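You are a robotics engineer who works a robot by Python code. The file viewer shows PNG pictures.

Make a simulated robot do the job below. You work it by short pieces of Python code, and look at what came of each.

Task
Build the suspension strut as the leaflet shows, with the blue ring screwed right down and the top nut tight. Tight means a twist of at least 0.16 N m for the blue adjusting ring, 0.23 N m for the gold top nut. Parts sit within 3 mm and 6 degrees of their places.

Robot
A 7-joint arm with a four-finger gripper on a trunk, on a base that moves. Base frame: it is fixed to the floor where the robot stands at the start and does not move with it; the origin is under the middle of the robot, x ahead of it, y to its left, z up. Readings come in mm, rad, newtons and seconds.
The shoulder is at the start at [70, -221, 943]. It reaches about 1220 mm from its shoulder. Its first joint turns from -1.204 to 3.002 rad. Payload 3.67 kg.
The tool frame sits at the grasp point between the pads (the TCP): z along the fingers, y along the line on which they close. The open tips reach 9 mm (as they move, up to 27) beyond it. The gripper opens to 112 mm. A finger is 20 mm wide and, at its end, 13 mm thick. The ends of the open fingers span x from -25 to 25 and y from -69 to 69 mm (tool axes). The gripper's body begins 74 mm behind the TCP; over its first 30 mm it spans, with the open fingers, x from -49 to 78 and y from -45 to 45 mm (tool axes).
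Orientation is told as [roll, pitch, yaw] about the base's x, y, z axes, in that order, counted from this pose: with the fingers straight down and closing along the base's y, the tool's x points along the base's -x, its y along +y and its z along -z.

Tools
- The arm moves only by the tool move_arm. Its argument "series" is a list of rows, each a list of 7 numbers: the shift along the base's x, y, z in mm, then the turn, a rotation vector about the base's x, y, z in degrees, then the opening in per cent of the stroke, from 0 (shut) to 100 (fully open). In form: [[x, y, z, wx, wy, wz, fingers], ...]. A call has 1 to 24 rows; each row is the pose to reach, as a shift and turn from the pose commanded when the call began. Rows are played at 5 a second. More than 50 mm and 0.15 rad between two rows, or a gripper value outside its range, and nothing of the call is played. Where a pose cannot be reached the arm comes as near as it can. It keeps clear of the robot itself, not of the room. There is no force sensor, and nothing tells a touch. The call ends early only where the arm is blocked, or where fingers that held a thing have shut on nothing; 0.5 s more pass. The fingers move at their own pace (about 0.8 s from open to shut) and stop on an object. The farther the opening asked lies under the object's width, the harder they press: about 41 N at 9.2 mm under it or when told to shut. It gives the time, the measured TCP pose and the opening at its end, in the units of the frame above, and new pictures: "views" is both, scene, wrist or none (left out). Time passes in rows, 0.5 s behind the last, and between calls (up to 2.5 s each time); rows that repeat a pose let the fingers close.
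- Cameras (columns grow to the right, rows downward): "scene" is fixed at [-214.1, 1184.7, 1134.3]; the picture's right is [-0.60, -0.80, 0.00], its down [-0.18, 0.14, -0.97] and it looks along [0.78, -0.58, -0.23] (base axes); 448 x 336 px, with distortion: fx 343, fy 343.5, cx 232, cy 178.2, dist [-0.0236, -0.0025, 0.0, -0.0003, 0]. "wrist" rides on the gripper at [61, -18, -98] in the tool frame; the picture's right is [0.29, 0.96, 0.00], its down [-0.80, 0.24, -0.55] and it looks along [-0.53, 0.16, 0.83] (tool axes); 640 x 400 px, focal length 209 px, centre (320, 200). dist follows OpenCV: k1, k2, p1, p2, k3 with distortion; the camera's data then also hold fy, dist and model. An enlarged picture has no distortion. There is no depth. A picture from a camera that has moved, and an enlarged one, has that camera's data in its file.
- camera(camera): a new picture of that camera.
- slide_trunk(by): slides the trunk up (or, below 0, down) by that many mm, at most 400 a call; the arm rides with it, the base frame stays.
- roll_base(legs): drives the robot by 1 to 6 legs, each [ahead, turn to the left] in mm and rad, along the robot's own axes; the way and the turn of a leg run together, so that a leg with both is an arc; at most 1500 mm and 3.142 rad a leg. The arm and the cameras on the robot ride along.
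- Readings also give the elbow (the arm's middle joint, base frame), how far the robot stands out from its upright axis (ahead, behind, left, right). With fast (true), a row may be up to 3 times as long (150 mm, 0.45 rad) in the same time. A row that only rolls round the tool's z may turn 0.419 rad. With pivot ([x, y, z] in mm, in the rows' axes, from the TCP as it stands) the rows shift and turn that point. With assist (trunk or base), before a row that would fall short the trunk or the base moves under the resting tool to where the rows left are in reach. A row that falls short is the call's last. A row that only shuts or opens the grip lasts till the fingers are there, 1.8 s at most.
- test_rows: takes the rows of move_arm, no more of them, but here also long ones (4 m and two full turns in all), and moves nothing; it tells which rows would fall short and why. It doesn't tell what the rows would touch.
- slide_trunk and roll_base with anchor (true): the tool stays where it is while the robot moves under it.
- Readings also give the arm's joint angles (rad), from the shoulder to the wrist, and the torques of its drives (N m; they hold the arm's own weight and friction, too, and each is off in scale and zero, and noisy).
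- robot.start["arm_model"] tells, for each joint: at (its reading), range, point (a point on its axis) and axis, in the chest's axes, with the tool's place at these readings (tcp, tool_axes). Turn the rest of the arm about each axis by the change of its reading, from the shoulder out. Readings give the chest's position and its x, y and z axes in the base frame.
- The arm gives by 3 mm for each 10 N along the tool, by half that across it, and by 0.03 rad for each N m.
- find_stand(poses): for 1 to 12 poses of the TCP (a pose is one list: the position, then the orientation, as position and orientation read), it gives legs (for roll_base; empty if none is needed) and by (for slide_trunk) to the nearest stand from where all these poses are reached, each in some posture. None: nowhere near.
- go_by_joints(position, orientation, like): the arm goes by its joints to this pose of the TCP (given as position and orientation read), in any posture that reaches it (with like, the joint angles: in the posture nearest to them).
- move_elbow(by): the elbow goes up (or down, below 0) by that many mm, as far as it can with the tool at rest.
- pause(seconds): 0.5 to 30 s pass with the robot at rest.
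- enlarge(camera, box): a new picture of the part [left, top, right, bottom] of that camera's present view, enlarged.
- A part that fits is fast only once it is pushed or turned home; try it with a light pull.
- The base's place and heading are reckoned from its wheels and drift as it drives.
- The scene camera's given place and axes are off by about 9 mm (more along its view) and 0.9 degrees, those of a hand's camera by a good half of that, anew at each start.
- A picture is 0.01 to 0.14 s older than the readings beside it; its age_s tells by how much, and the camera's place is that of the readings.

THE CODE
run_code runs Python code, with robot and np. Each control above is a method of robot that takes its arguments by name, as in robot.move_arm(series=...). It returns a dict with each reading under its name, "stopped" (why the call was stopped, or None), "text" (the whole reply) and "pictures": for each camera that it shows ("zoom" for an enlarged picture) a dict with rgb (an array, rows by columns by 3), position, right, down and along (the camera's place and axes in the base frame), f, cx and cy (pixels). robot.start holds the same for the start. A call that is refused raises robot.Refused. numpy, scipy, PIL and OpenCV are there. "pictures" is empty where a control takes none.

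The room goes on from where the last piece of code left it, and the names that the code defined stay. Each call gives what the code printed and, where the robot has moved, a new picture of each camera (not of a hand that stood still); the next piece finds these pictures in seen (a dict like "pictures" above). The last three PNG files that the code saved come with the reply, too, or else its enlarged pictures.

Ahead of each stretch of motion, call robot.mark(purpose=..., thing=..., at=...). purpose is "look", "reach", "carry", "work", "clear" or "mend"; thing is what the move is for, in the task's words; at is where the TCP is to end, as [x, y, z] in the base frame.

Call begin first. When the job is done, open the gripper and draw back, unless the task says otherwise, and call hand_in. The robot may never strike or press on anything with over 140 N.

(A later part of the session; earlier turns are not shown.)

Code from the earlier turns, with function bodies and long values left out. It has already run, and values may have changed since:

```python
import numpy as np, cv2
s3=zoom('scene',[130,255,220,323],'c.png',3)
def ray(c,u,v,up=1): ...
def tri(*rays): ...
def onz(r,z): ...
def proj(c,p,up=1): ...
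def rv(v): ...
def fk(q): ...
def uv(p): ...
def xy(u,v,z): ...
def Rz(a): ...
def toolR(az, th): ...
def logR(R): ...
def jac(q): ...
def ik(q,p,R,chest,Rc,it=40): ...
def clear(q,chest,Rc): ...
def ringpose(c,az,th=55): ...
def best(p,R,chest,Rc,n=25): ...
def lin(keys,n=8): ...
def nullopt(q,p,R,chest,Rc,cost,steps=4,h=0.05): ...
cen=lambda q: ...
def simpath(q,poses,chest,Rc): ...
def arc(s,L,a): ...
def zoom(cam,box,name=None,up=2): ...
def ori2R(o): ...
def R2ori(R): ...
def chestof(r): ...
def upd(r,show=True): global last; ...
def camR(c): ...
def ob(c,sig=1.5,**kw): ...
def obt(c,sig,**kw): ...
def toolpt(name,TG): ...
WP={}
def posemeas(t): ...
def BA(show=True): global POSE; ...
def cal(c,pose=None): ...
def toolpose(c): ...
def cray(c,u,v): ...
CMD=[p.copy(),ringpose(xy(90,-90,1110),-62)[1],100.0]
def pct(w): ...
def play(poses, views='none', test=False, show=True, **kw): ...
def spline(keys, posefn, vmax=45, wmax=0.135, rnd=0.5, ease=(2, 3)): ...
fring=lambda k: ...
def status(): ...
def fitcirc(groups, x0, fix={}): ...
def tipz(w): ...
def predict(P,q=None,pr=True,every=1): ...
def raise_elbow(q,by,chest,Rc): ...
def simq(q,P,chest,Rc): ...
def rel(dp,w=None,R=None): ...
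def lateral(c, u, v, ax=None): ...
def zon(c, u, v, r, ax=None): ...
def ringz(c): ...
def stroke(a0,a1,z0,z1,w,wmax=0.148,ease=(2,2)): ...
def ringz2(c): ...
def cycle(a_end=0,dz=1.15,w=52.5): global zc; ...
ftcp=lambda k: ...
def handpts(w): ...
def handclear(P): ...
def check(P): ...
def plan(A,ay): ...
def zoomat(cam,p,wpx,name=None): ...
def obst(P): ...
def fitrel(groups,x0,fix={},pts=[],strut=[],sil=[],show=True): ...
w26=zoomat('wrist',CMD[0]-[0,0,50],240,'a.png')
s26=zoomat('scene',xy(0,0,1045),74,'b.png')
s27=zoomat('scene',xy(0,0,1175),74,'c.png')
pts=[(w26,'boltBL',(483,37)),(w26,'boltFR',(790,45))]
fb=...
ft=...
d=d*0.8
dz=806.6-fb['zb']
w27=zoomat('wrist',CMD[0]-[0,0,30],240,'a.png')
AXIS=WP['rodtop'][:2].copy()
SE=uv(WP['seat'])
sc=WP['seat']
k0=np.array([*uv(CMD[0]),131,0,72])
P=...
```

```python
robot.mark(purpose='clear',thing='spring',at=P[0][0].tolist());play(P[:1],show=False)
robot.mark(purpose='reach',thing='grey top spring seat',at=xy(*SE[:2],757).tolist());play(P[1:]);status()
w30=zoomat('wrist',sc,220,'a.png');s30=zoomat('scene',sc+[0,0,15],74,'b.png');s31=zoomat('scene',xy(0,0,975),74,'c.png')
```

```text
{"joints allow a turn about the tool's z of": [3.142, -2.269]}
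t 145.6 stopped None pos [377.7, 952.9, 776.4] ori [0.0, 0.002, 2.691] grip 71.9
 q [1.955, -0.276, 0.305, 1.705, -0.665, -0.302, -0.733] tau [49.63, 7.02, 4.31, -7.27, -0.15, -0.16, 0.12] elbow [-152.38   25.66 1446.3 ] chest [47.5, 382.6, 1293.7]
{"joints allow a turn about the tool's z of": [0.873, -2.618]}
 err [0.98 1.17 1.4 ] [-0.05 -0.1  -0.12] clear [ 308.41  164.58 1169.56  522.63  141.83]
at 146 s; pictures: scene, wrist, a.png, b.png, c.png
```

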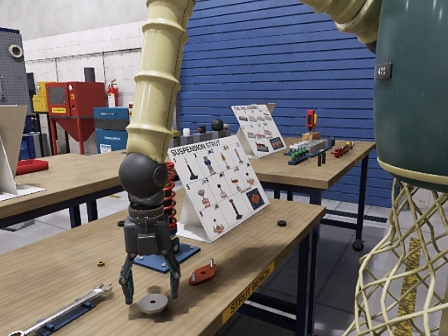

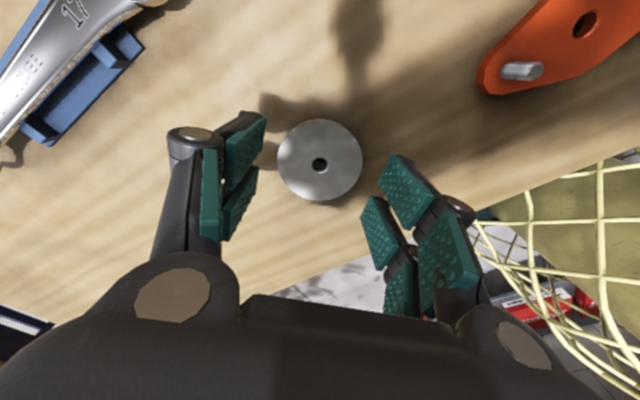

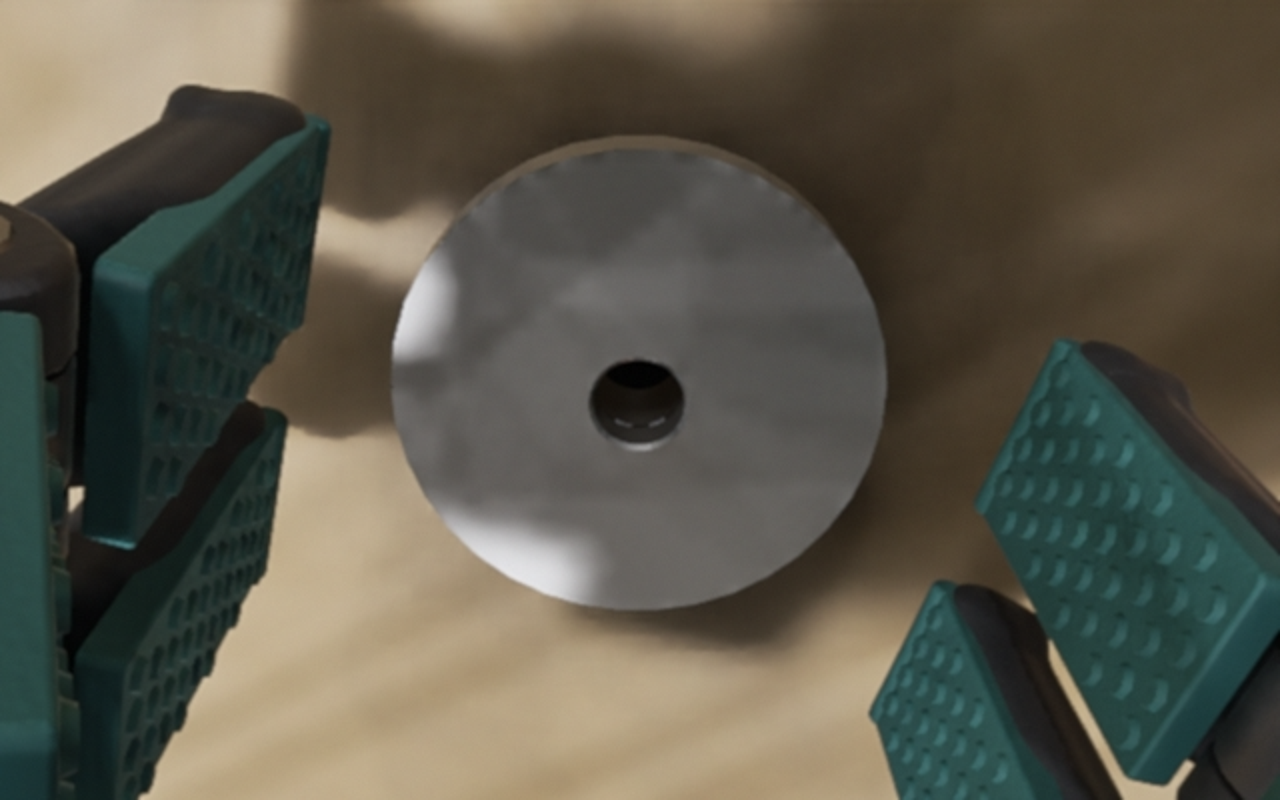

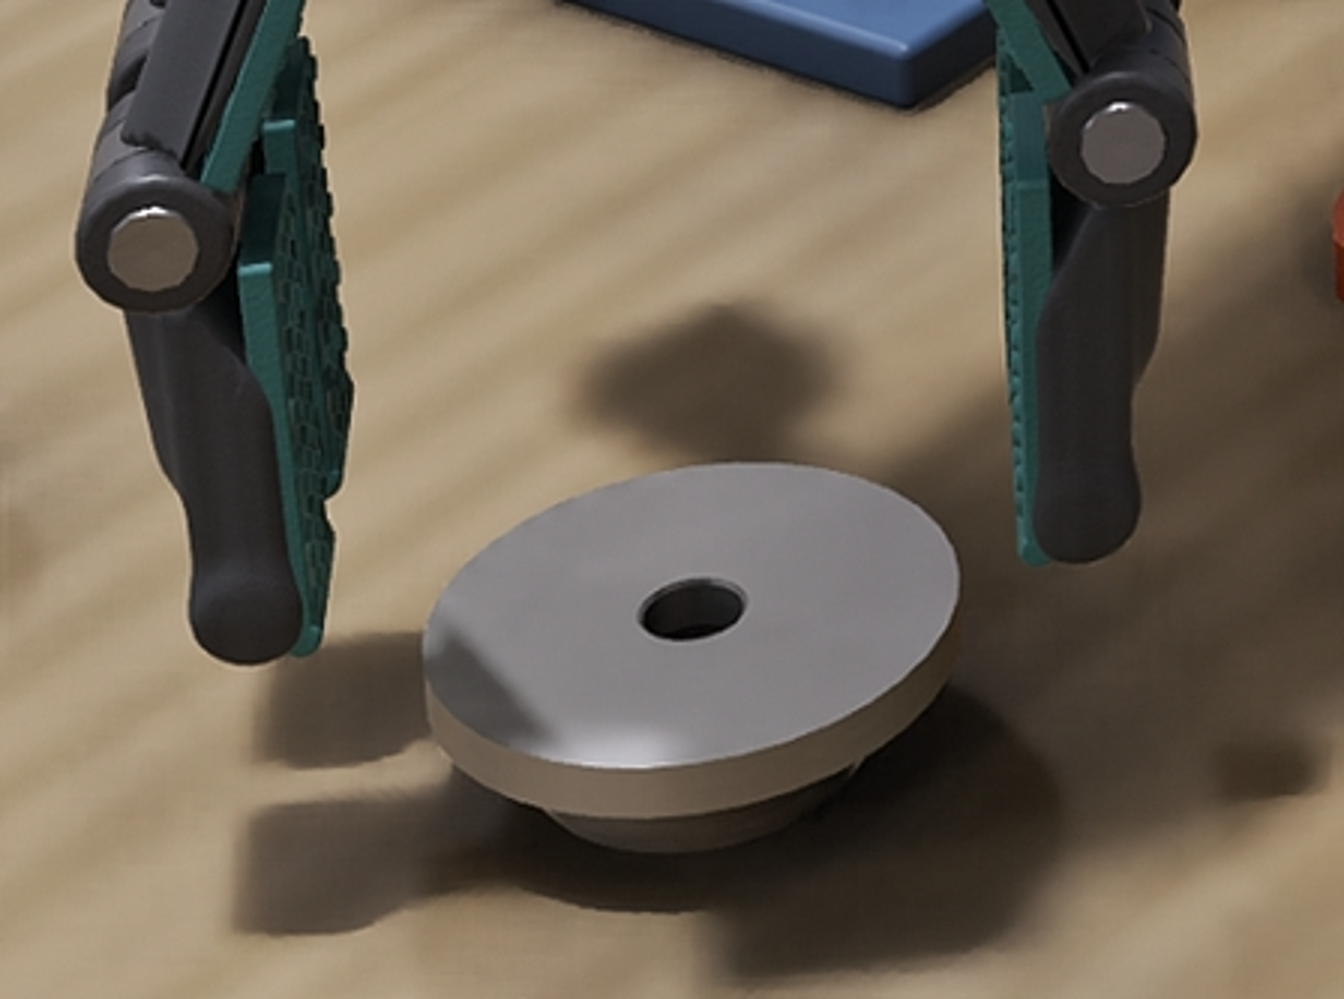

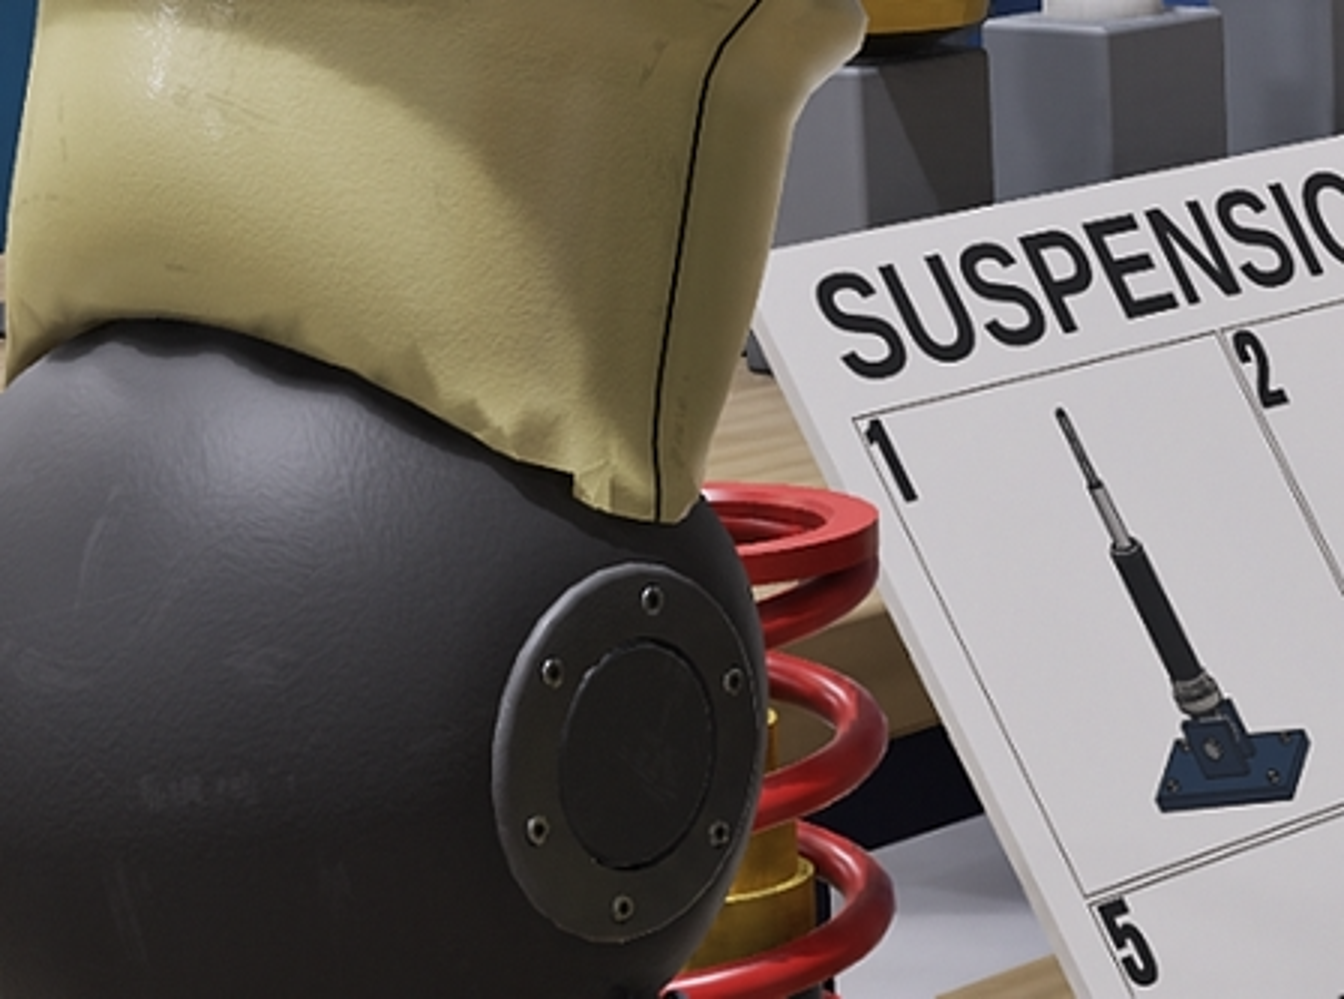

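```python
w31=zoom('wrist',[460,0,640,112],'c.png',2)
ob(w30,seat=(637,402));ob(s30,seat=(693,609));BA(False);AXIS=WP['rodtop'][:2].copy()
f=fitrel([(w30,[(640,610),(391,378),(887,378),(640,149),(465,545),(812,546)],'zt','r'),(s30,[(424,655),(960,578),(620,768),(760,461)],'zt','r')],dict(x=377,y=951,zt=737,r=29))
tip=f['tcp']+f['R']@[0,0,25.3];d=np.array([f['x'],f['y']])-tip[:2];dz=f['zt']-6.3-tip[2];print(d,dz)
assert np.abs(d).max()<3
play([rel([*d*.6,dz*.5],70),rel([*d,dz*.9],66),rel([*d,dz],63),rel([*d,dz],51)]);status()
w32=zoomat('wrist',sc,240,'a.png');s32=zoomat('scene',sc+[0,0,15],74,'b.png')
```

```text
{'x': 376.53, 'y': 951.6, 'zt': 738.04, 'r': 29.08} sd [0.49 0.23 0.35 0.09] pose [-0.09  0.03 -0.25  0.02  0.01 -0.  ] rms 0.32 tcp-cmd [0.76 0.   1.1 ]
[-1.   -0.12] -19.06296178660557
t 147.3 stopped None pos [376.7, 951.4, 757.3] ori [0.002, 0.002, 2.691] grip 56.6
 q [1.922, -0.288, 0.291, 1.682, -0.667, -0.291, -0.73] tau [49.41, 6.25, 4.06, -6.9, -0.17, -0.29, 0.05] elbow [-150.51   32.27 1433.8 ] chest [47.4, 382.6, 1293.6]
{"joints allow a turn about the tool's z of": [0.873, -2.618]}
 err [ 0.98 -0.22  1.36] [-0.15 -0.05 -0.12] clear [ 306.21  161.18 1170.02  522.6   123.34]
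at 147 s; pictures: scene, wrist, c.png, a.png, b.png
```

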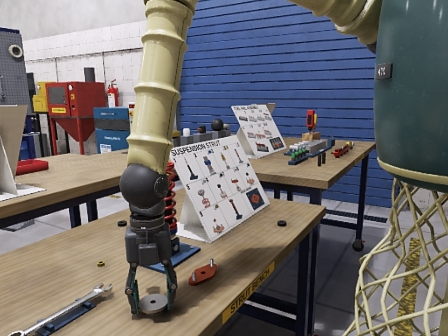

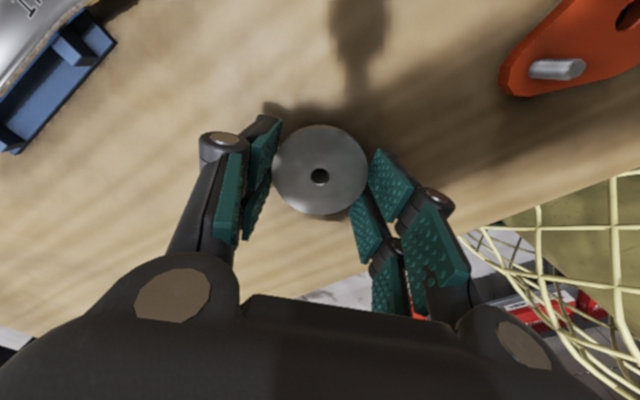

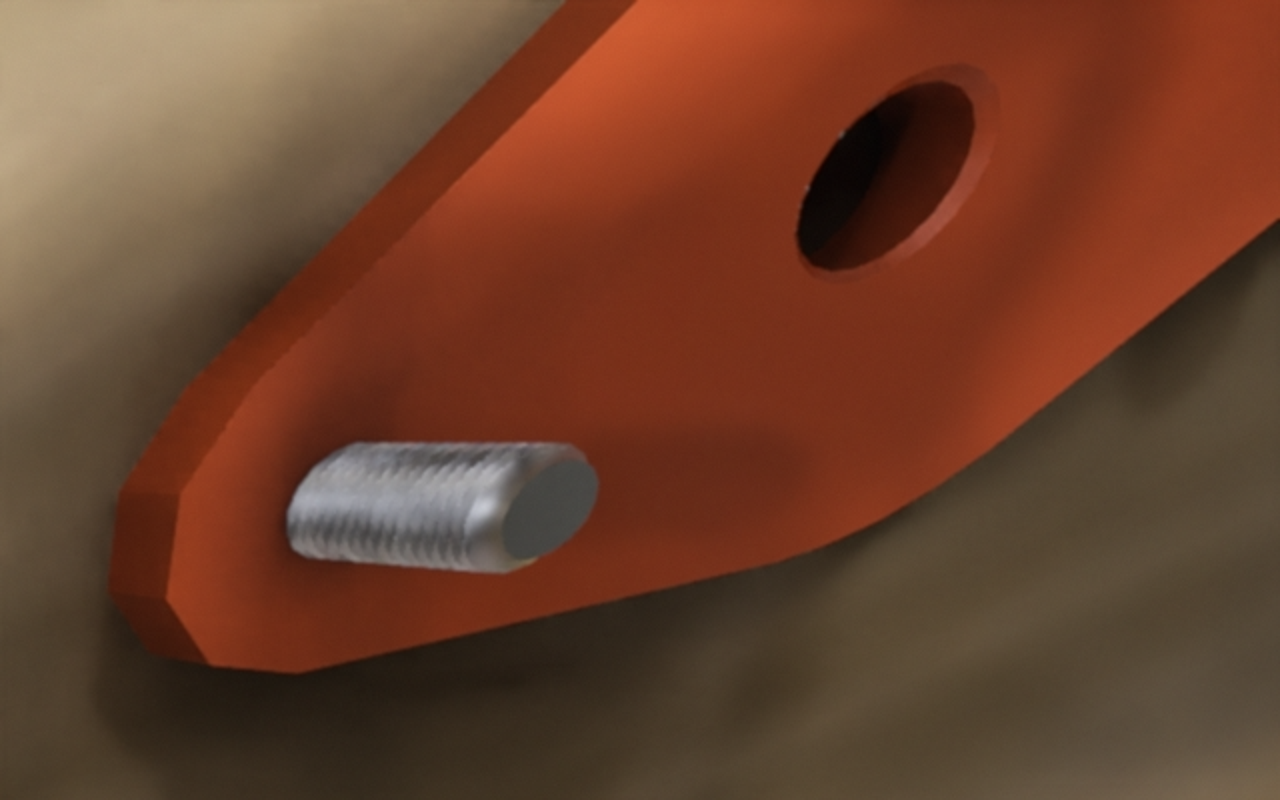

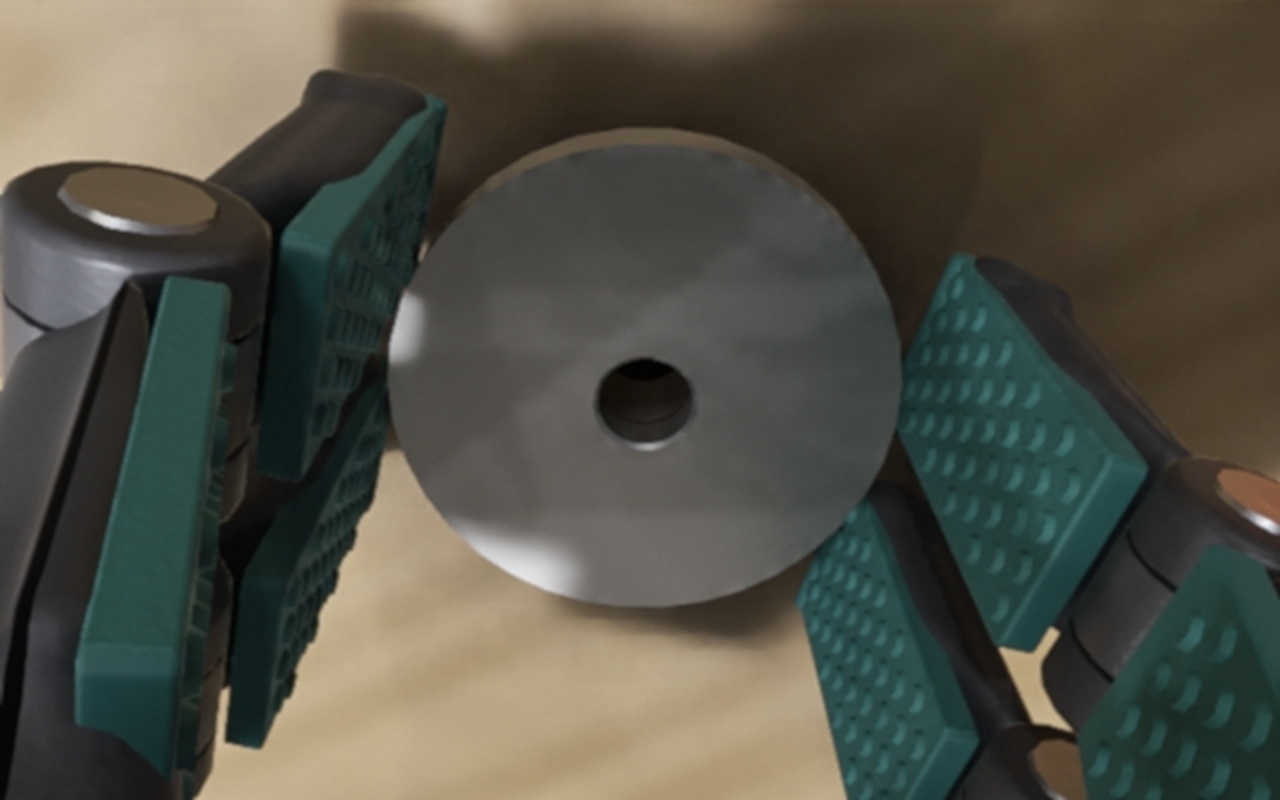

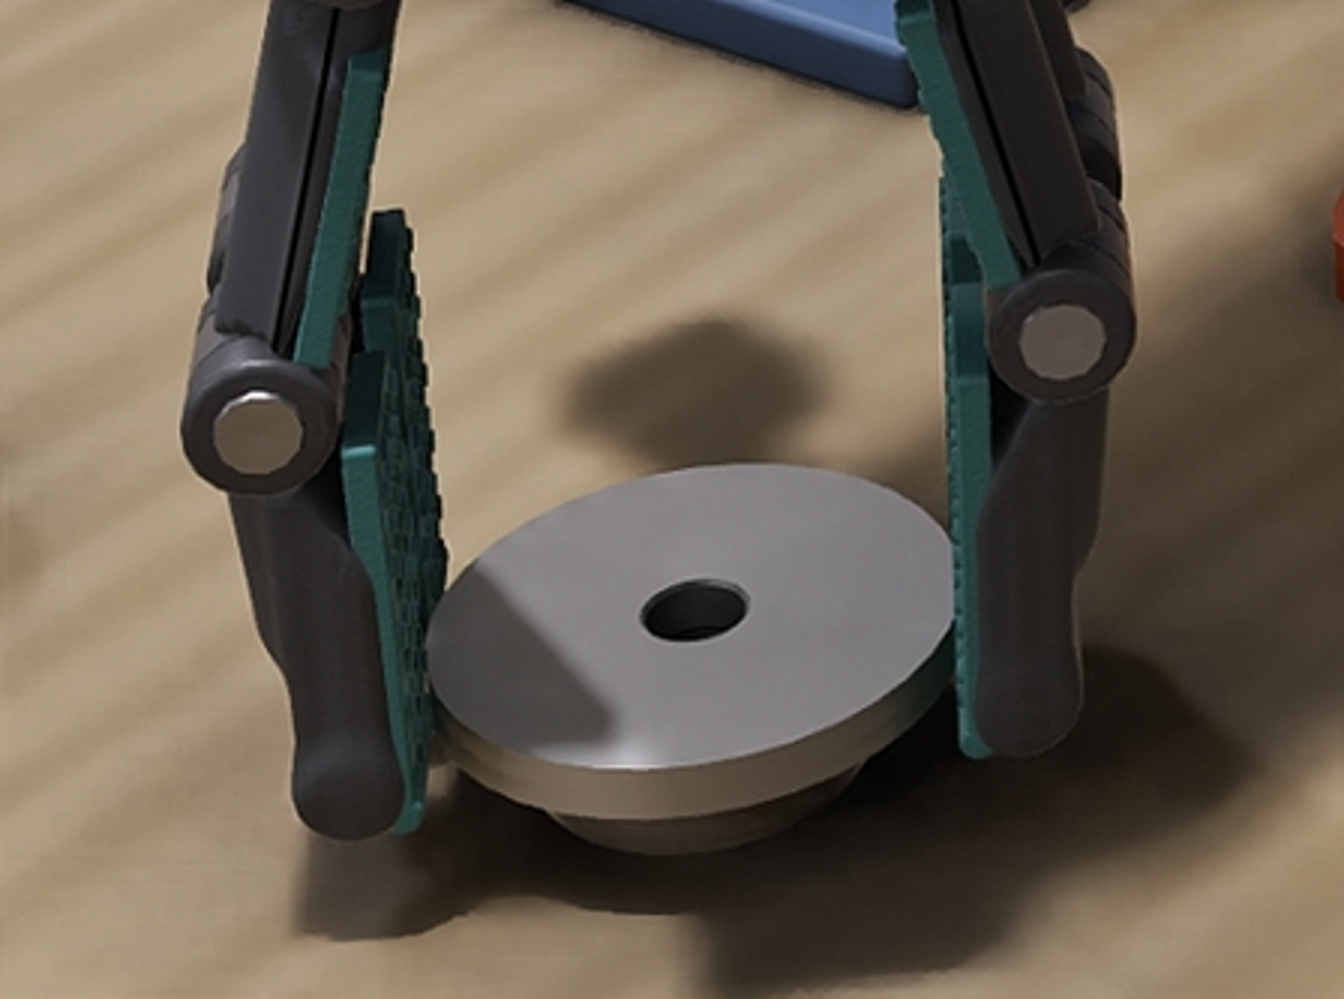

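```python
ob(w31,3,mount=(895,173),studL=(551,510));BA(False);AXIS=WP['rodtop'][:2].copy();print(WP['rodtop'],WP['mount'],WP['studL'],WP['studR'])
k0=np.array([*uv(CMD[0]),131,0,51])
P=spline([k0,[k0[0]+8,k0[1]-12,1095,131,0,51],[0,0,1095,131,0,51],[0,0,1061,131,0,51]],ftcp,rnd=[0.35,0.3],ease=(2,4));check(P)
print([obst(np.array([p-[0,0,36]]))[0][1].round() for p,R,g in P][6:],[uv(p).round() for p,R,g in P][-6:])
robot.mark(purpose='carry',thing='grey top spring seat',at=[569.5,820.9,997]);play(P);status()
w33=zoom('wrist',[180,45,460,220],'a.png',2);s33=zoomat('scene',xy(0,0,1010),66,'b.png');w34=zoom('wrist',[215,40,375,140],'c.png',2)
```

```text
[ 569.72  820.96 1020.83] [428.53 799.89 727.84] [413.25 834.56 747.96] [443.72 764.81 748.08]
15 e0.000 j2:0.13 c[ 215.  121. 1170.] q[ 2.45  0.26  0.3   2.03 -0.73 -0.61 -1.03] hand (array([ 143.,   25., 1165.,  634.,   30.]), array([14, 14,  0, 14,  0]))
every row is in reach
[np.float64(212.0), np.float64(194.0), np.float64(163.0), np.float64(123.0), np.float64(83.0), np.float64(48.0), np.float64(28.0), np.float64(10.0), np.float64(-1.0)] [array([ -66.,  103., 1095.]), array([ -43.,   67., 1095.]), array([ -20.,   31., 1094.]), array([  -3.,    5., 1090.]), array([   0.,    0., 1072.]), array([   0.,    0., 1061.])]
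t 150.9 stopped None pos [568.4, 820.6, 1060.3] ori [0.002, 0.002, 2.691] grip 56.6
 q [2.454, 0.257, 0.3, 2.03, -0.723, -0.607, -1.035] tau [42.3, -3.07, 9.01, -10.74, 0.04, -0.31, 0.08] elbow [-118.5  -273.64 1663.3 ] chest [47.5, 382.7, 1293.0]
{"joints allow a turn about the tool's z of": [2.793, -2.269]}
 err [-1.  -0.2 -0.7] [-0.15 -0.05 -0.12] clear [ 214.36  121.19 1236.68  522.1   426.18]
at 151 s; pictures: scene, wrist, a.png, b.png, c.png
```

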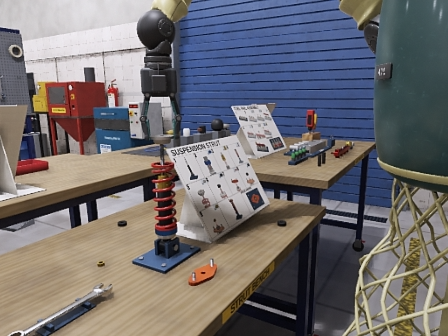

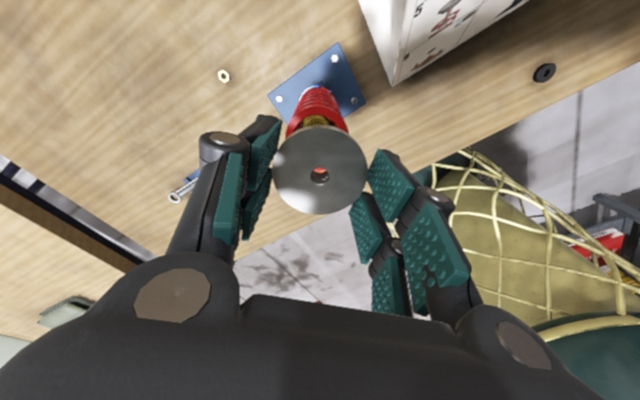

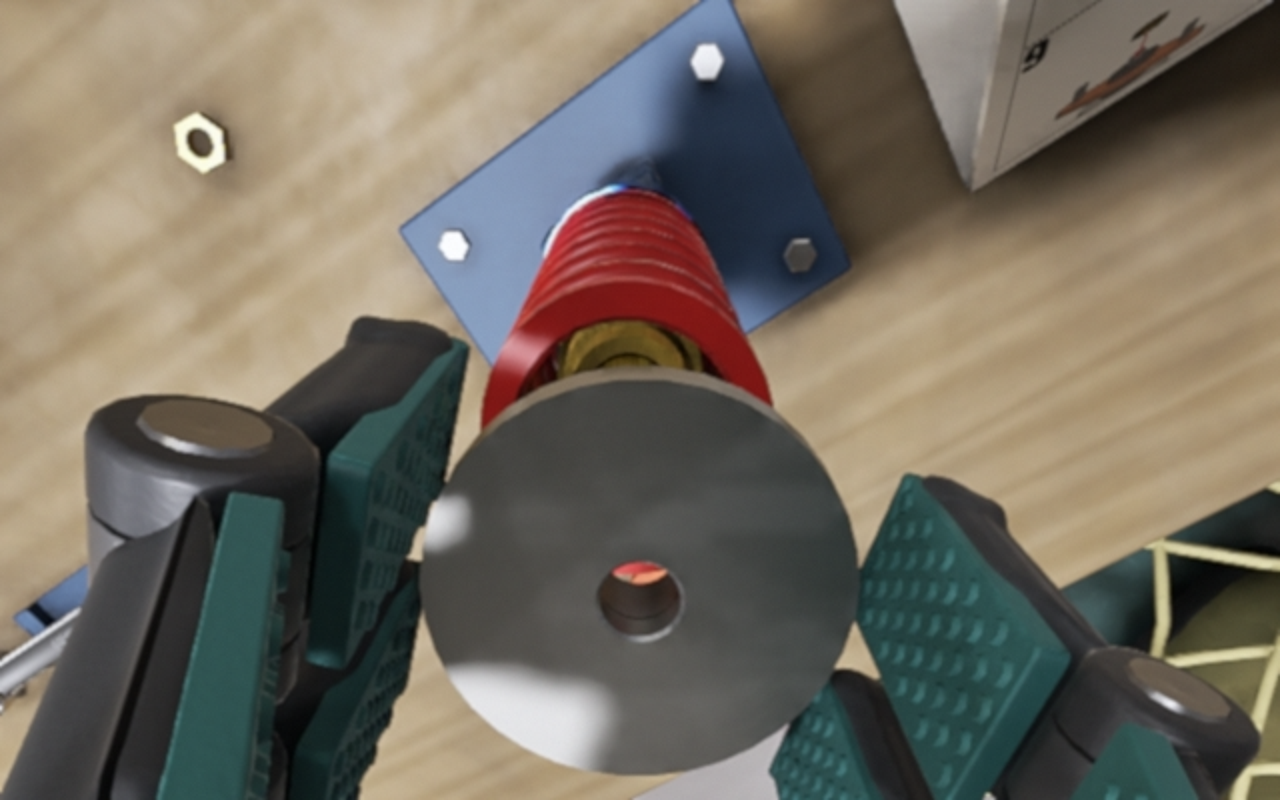

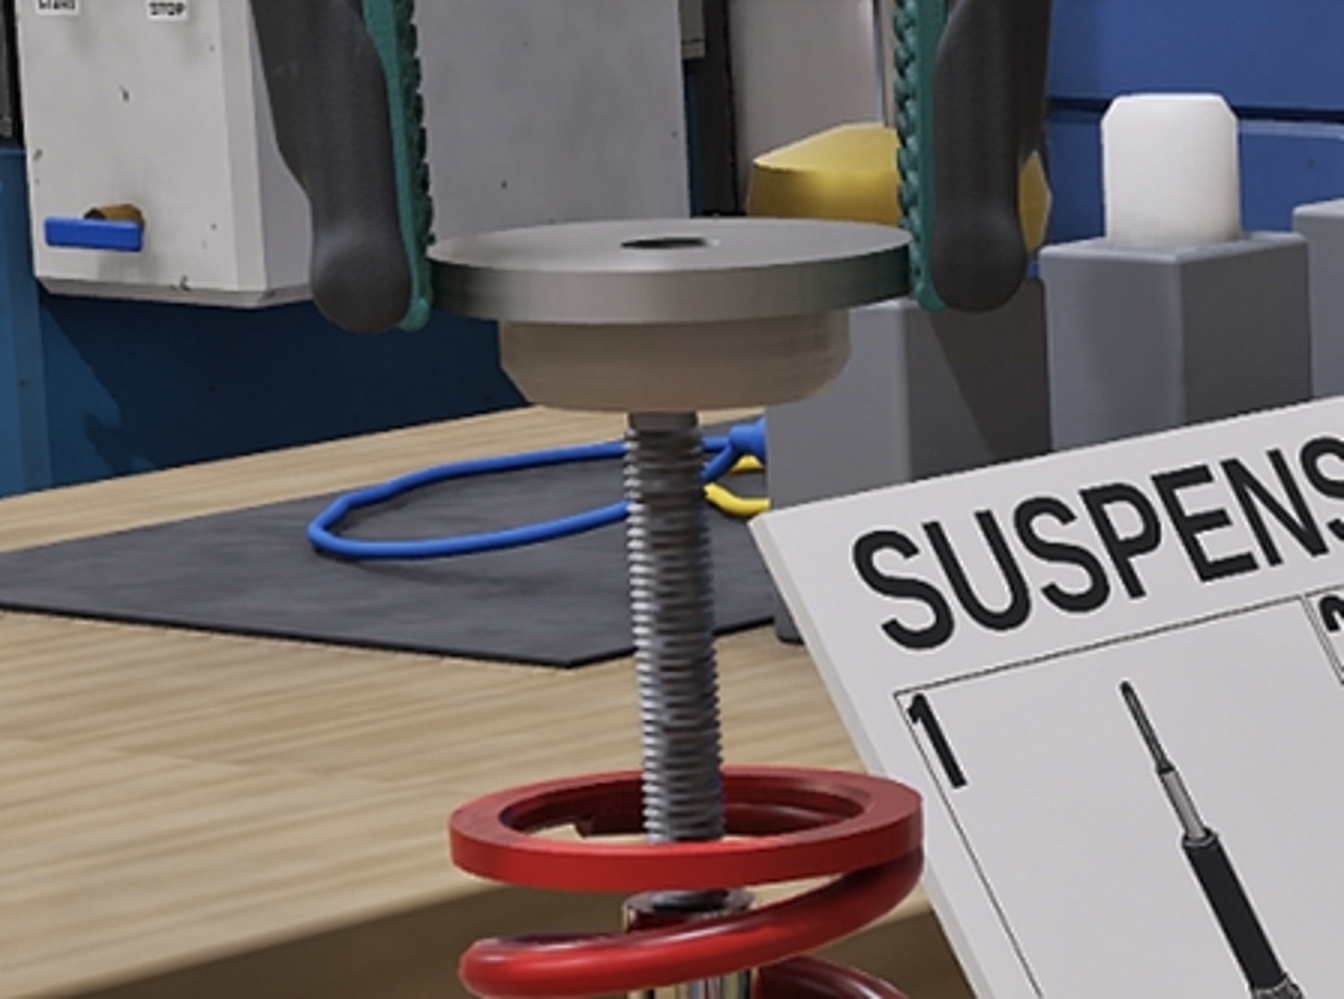

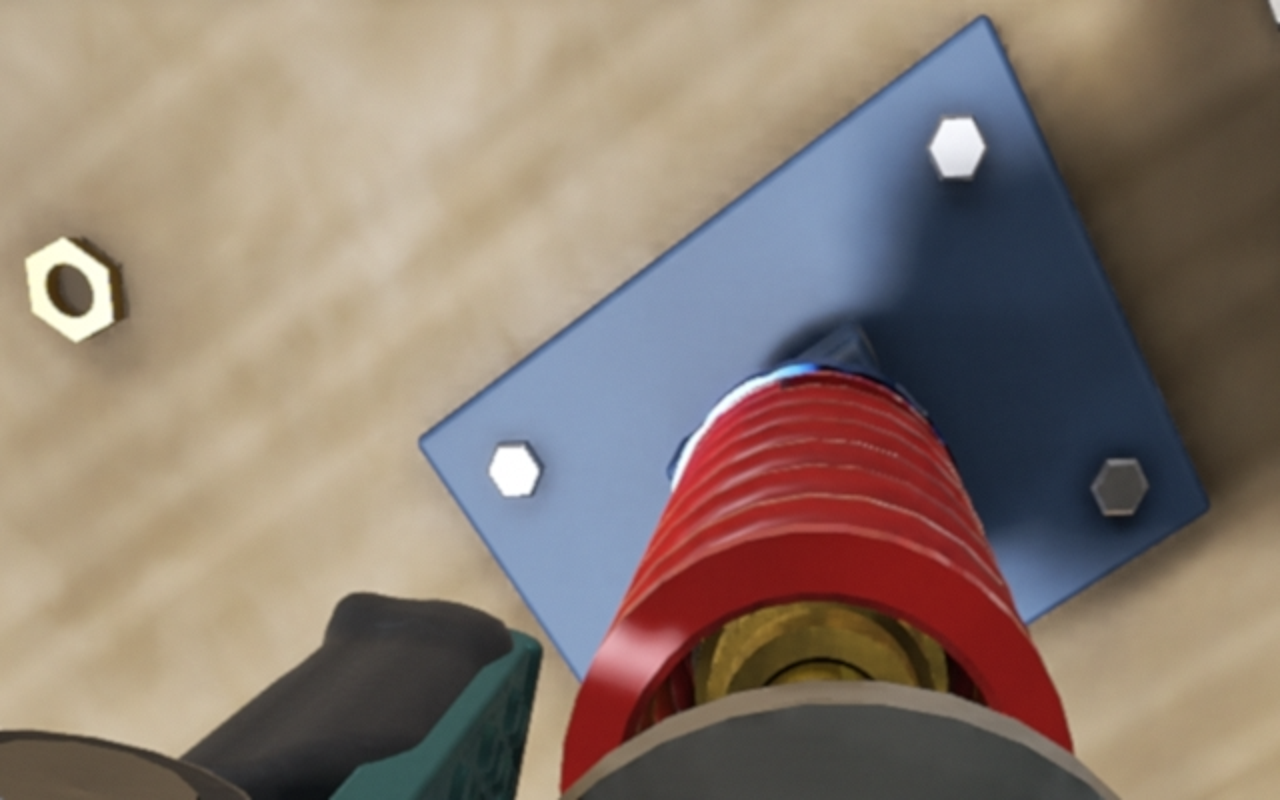

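```python
pts=[(w34,'boltBL',(515,469)),(w34,'boltBR',(958,148)),(w34,'boltFR',(1119,487)),(w34,'nut',(70,290))]
print(lateral(s33,499,340),lateral(s33,849,330),lateral(s33,629,420),lateral(s33,696,420),zon(s33,675,411,18),'spring top',lateral(s33,449,825),lateral(s33,921,803),zon(s33,685,843,28.4))
f=fitrel([(w33,[(635,775),(420,575),(858,575),(640,380),(485,717),(790,719)],'zt','r'),(s33,[(670,270),(670,218),(550,269),(800,263)],'zt','r')],dict(x=569,y=821,zt=1041,r=29,rs=21),pts=pts,strut=[(w34,[(825,660)],943.3,8.0)],sil=[(s33,(499,340),-1,'rs'),(s33,(849,330),1,'rs')])
print(AXIS-[f['x'],f['y']],f['R'].T@(np.array([f['x'],f['y'],f['zt']])-f['tcp']))
```

```text
[ -18.84 1030.36] [  22.56 1030.25] [  -4.11 1020.16] [   3.82 1019.88] 1023.42 spring top [-28.23 971.67] [ 28.49 971.76] 973.42
{'x': 568.5, 'y': 819.46, 'zt': 1041.36, 'r': 28.84, 'rs': 20.69} sd [0.24 0.15 0.09 0.14 0.11] pose [ 0.03  0.03  0.33 -0.45 -0.34  0.63] rms 0.45 tcp-cmd [-1.07 -1.18 -0.56]
[1.22 1.5 ] [ 0.18  0.04 19.08]
at 151 s; pictures: none, as the robot has not moved
```

```python
d=np.array([1.25,1.6])
play([rel([*d,z]) for z in (0,-1.5,-4,-7.5)]);status()
w35=zoom('wrist',[260,130,380,205],'a.png',2);s35=zoomat('scene',xy(0,0,1010),66,'b.png')
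```

```text
t 152.0 stopped None pos [571.1, 821.8, 1053.2] ori [0.003, 0.0, 2.692] grip 56.6
 q [2.438, 0.255, 0.298, 2.023, -0.724, -0.6, -1.035] tau [43.25, -2.04, 8.71, -11.98, -0.25, -0.11, 0.05] elbow [-113.7  -269.83 1653.4 ] chest [47.7, 382.6, 1292.9]
{"joints allow a turn about the tool's z of": [2.793, -2.269]}
 err [ 0.45 -0.6  -0.3 ] [-0.15  0.07 -0.06] clear [ 207.36  112.87 1232.61  521.86  417.86]
at 152 s; pictures: scene, wrist, a.png, b.png
```

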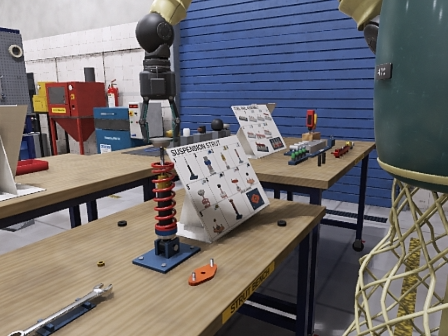

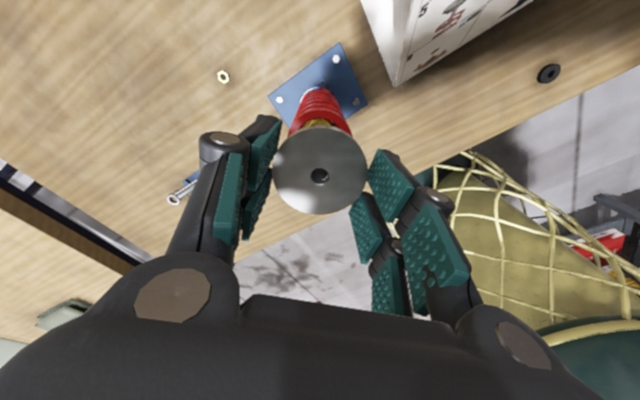

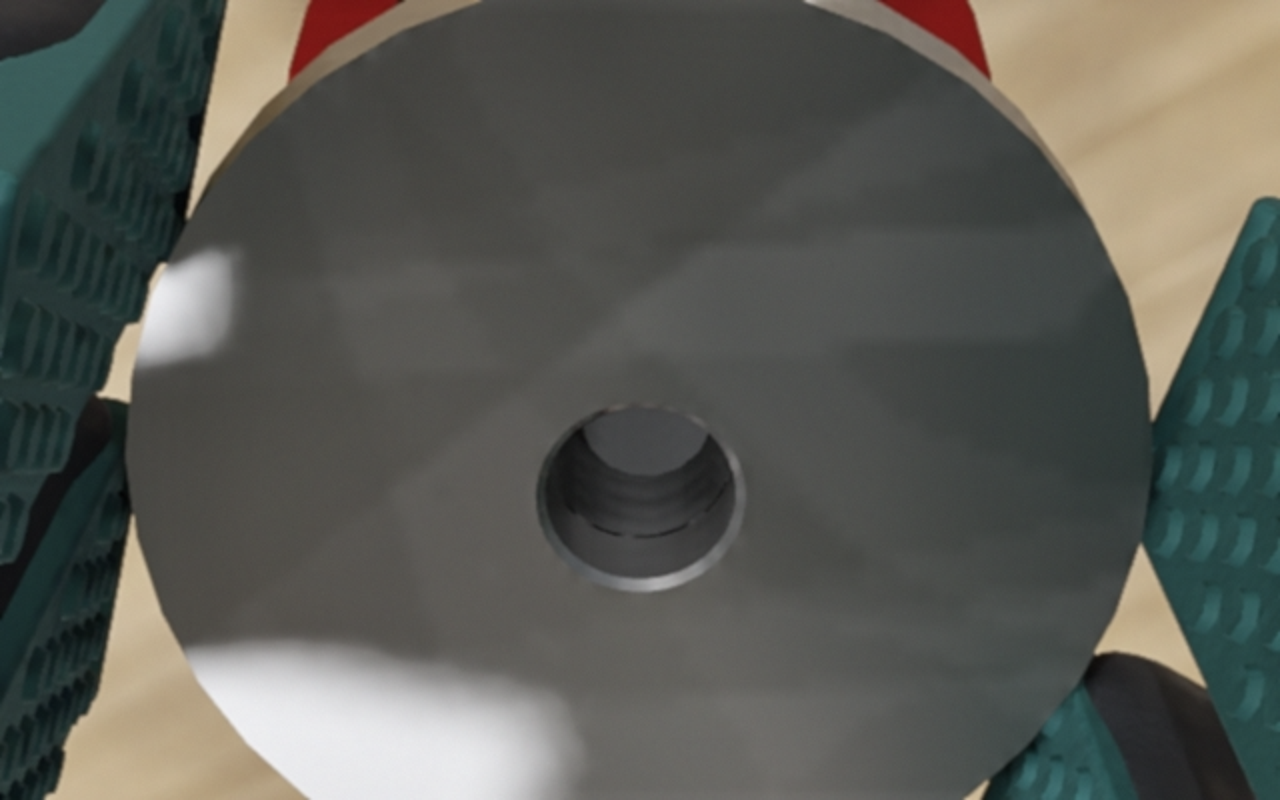

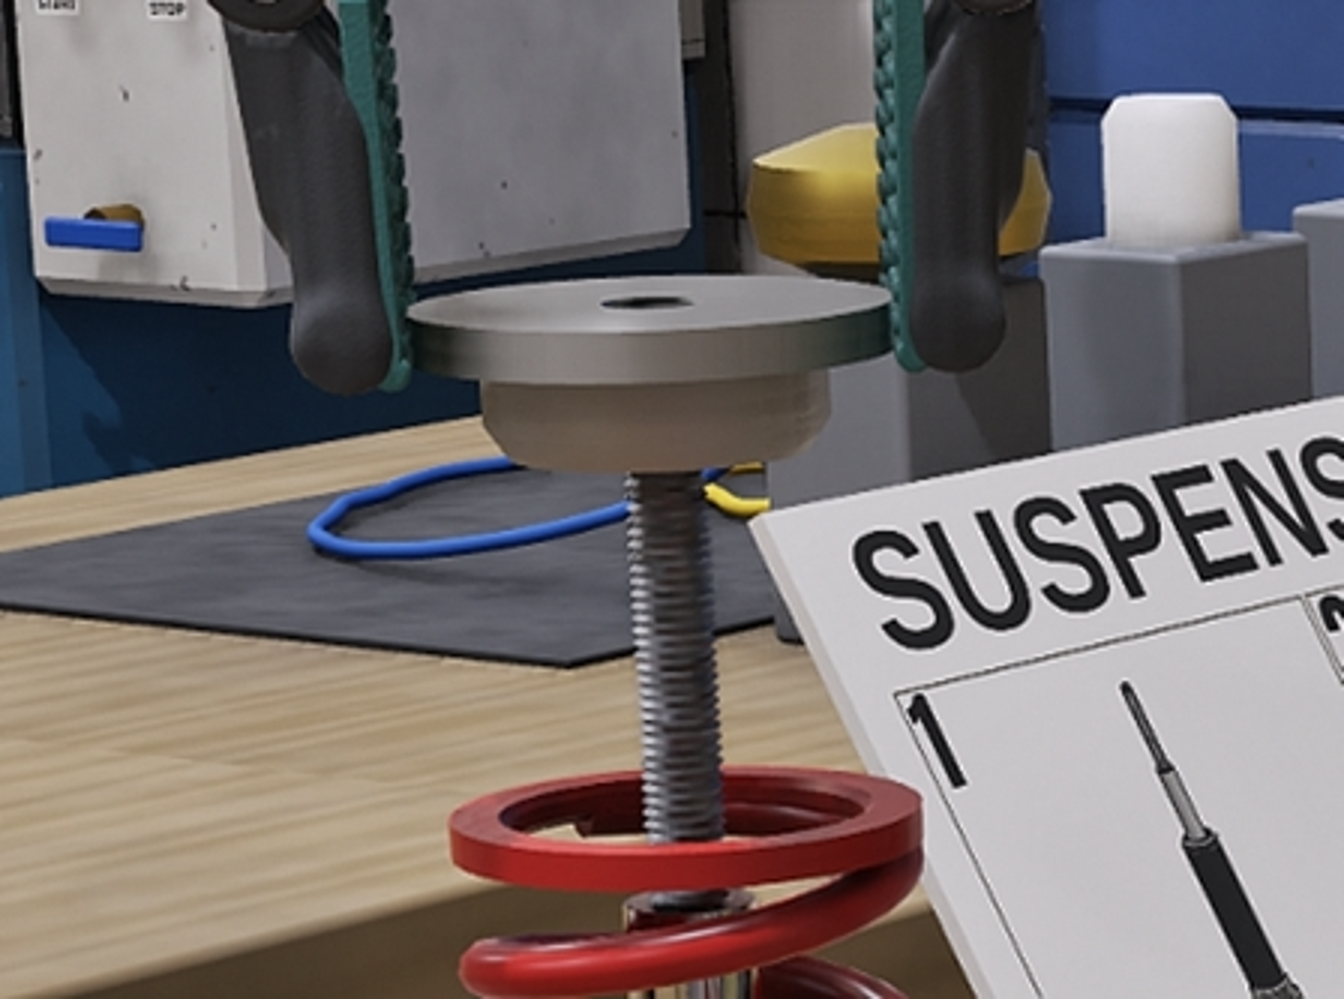

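```python
print(lateral(s35,648,303))
play([rel([-.2,-.3,z]) for z in (-10,-26,-41,-50,-54,-56.2)]);status()
w36=zoom('wrist',[220,115,420,240],'a.png',2);s36=zoomat('scene',xy(0,0,990),66,'b.png')
```

```text
[  -1.1 1034.2]
t 153.4 stopped None pos [570.6, 821.5, 998.3] ori [0.003, 0.0, 2.692] grip 56.6
 q [2.354, 0.211, 0.265, 2.012, -0.756, -0.503, -1.009] tau [42.81, -1.85, 6.41, -9.63, -0.37, 0.09, 0.17] elbow [ -96.43 -235.79 1628.9 ] chest [47.4, 382.4, 1293.0]
{"joints allow a turn about the tool's z of": [3.142, -2.269]}
 err [ 0.15 -0.6   1.  ] [-0.15  0.07 -0.06] clear [ 168.     58.49 1221.16  522.05  363.49]
at 153 s; pictures: scene, wrist, a.png, b.png
```

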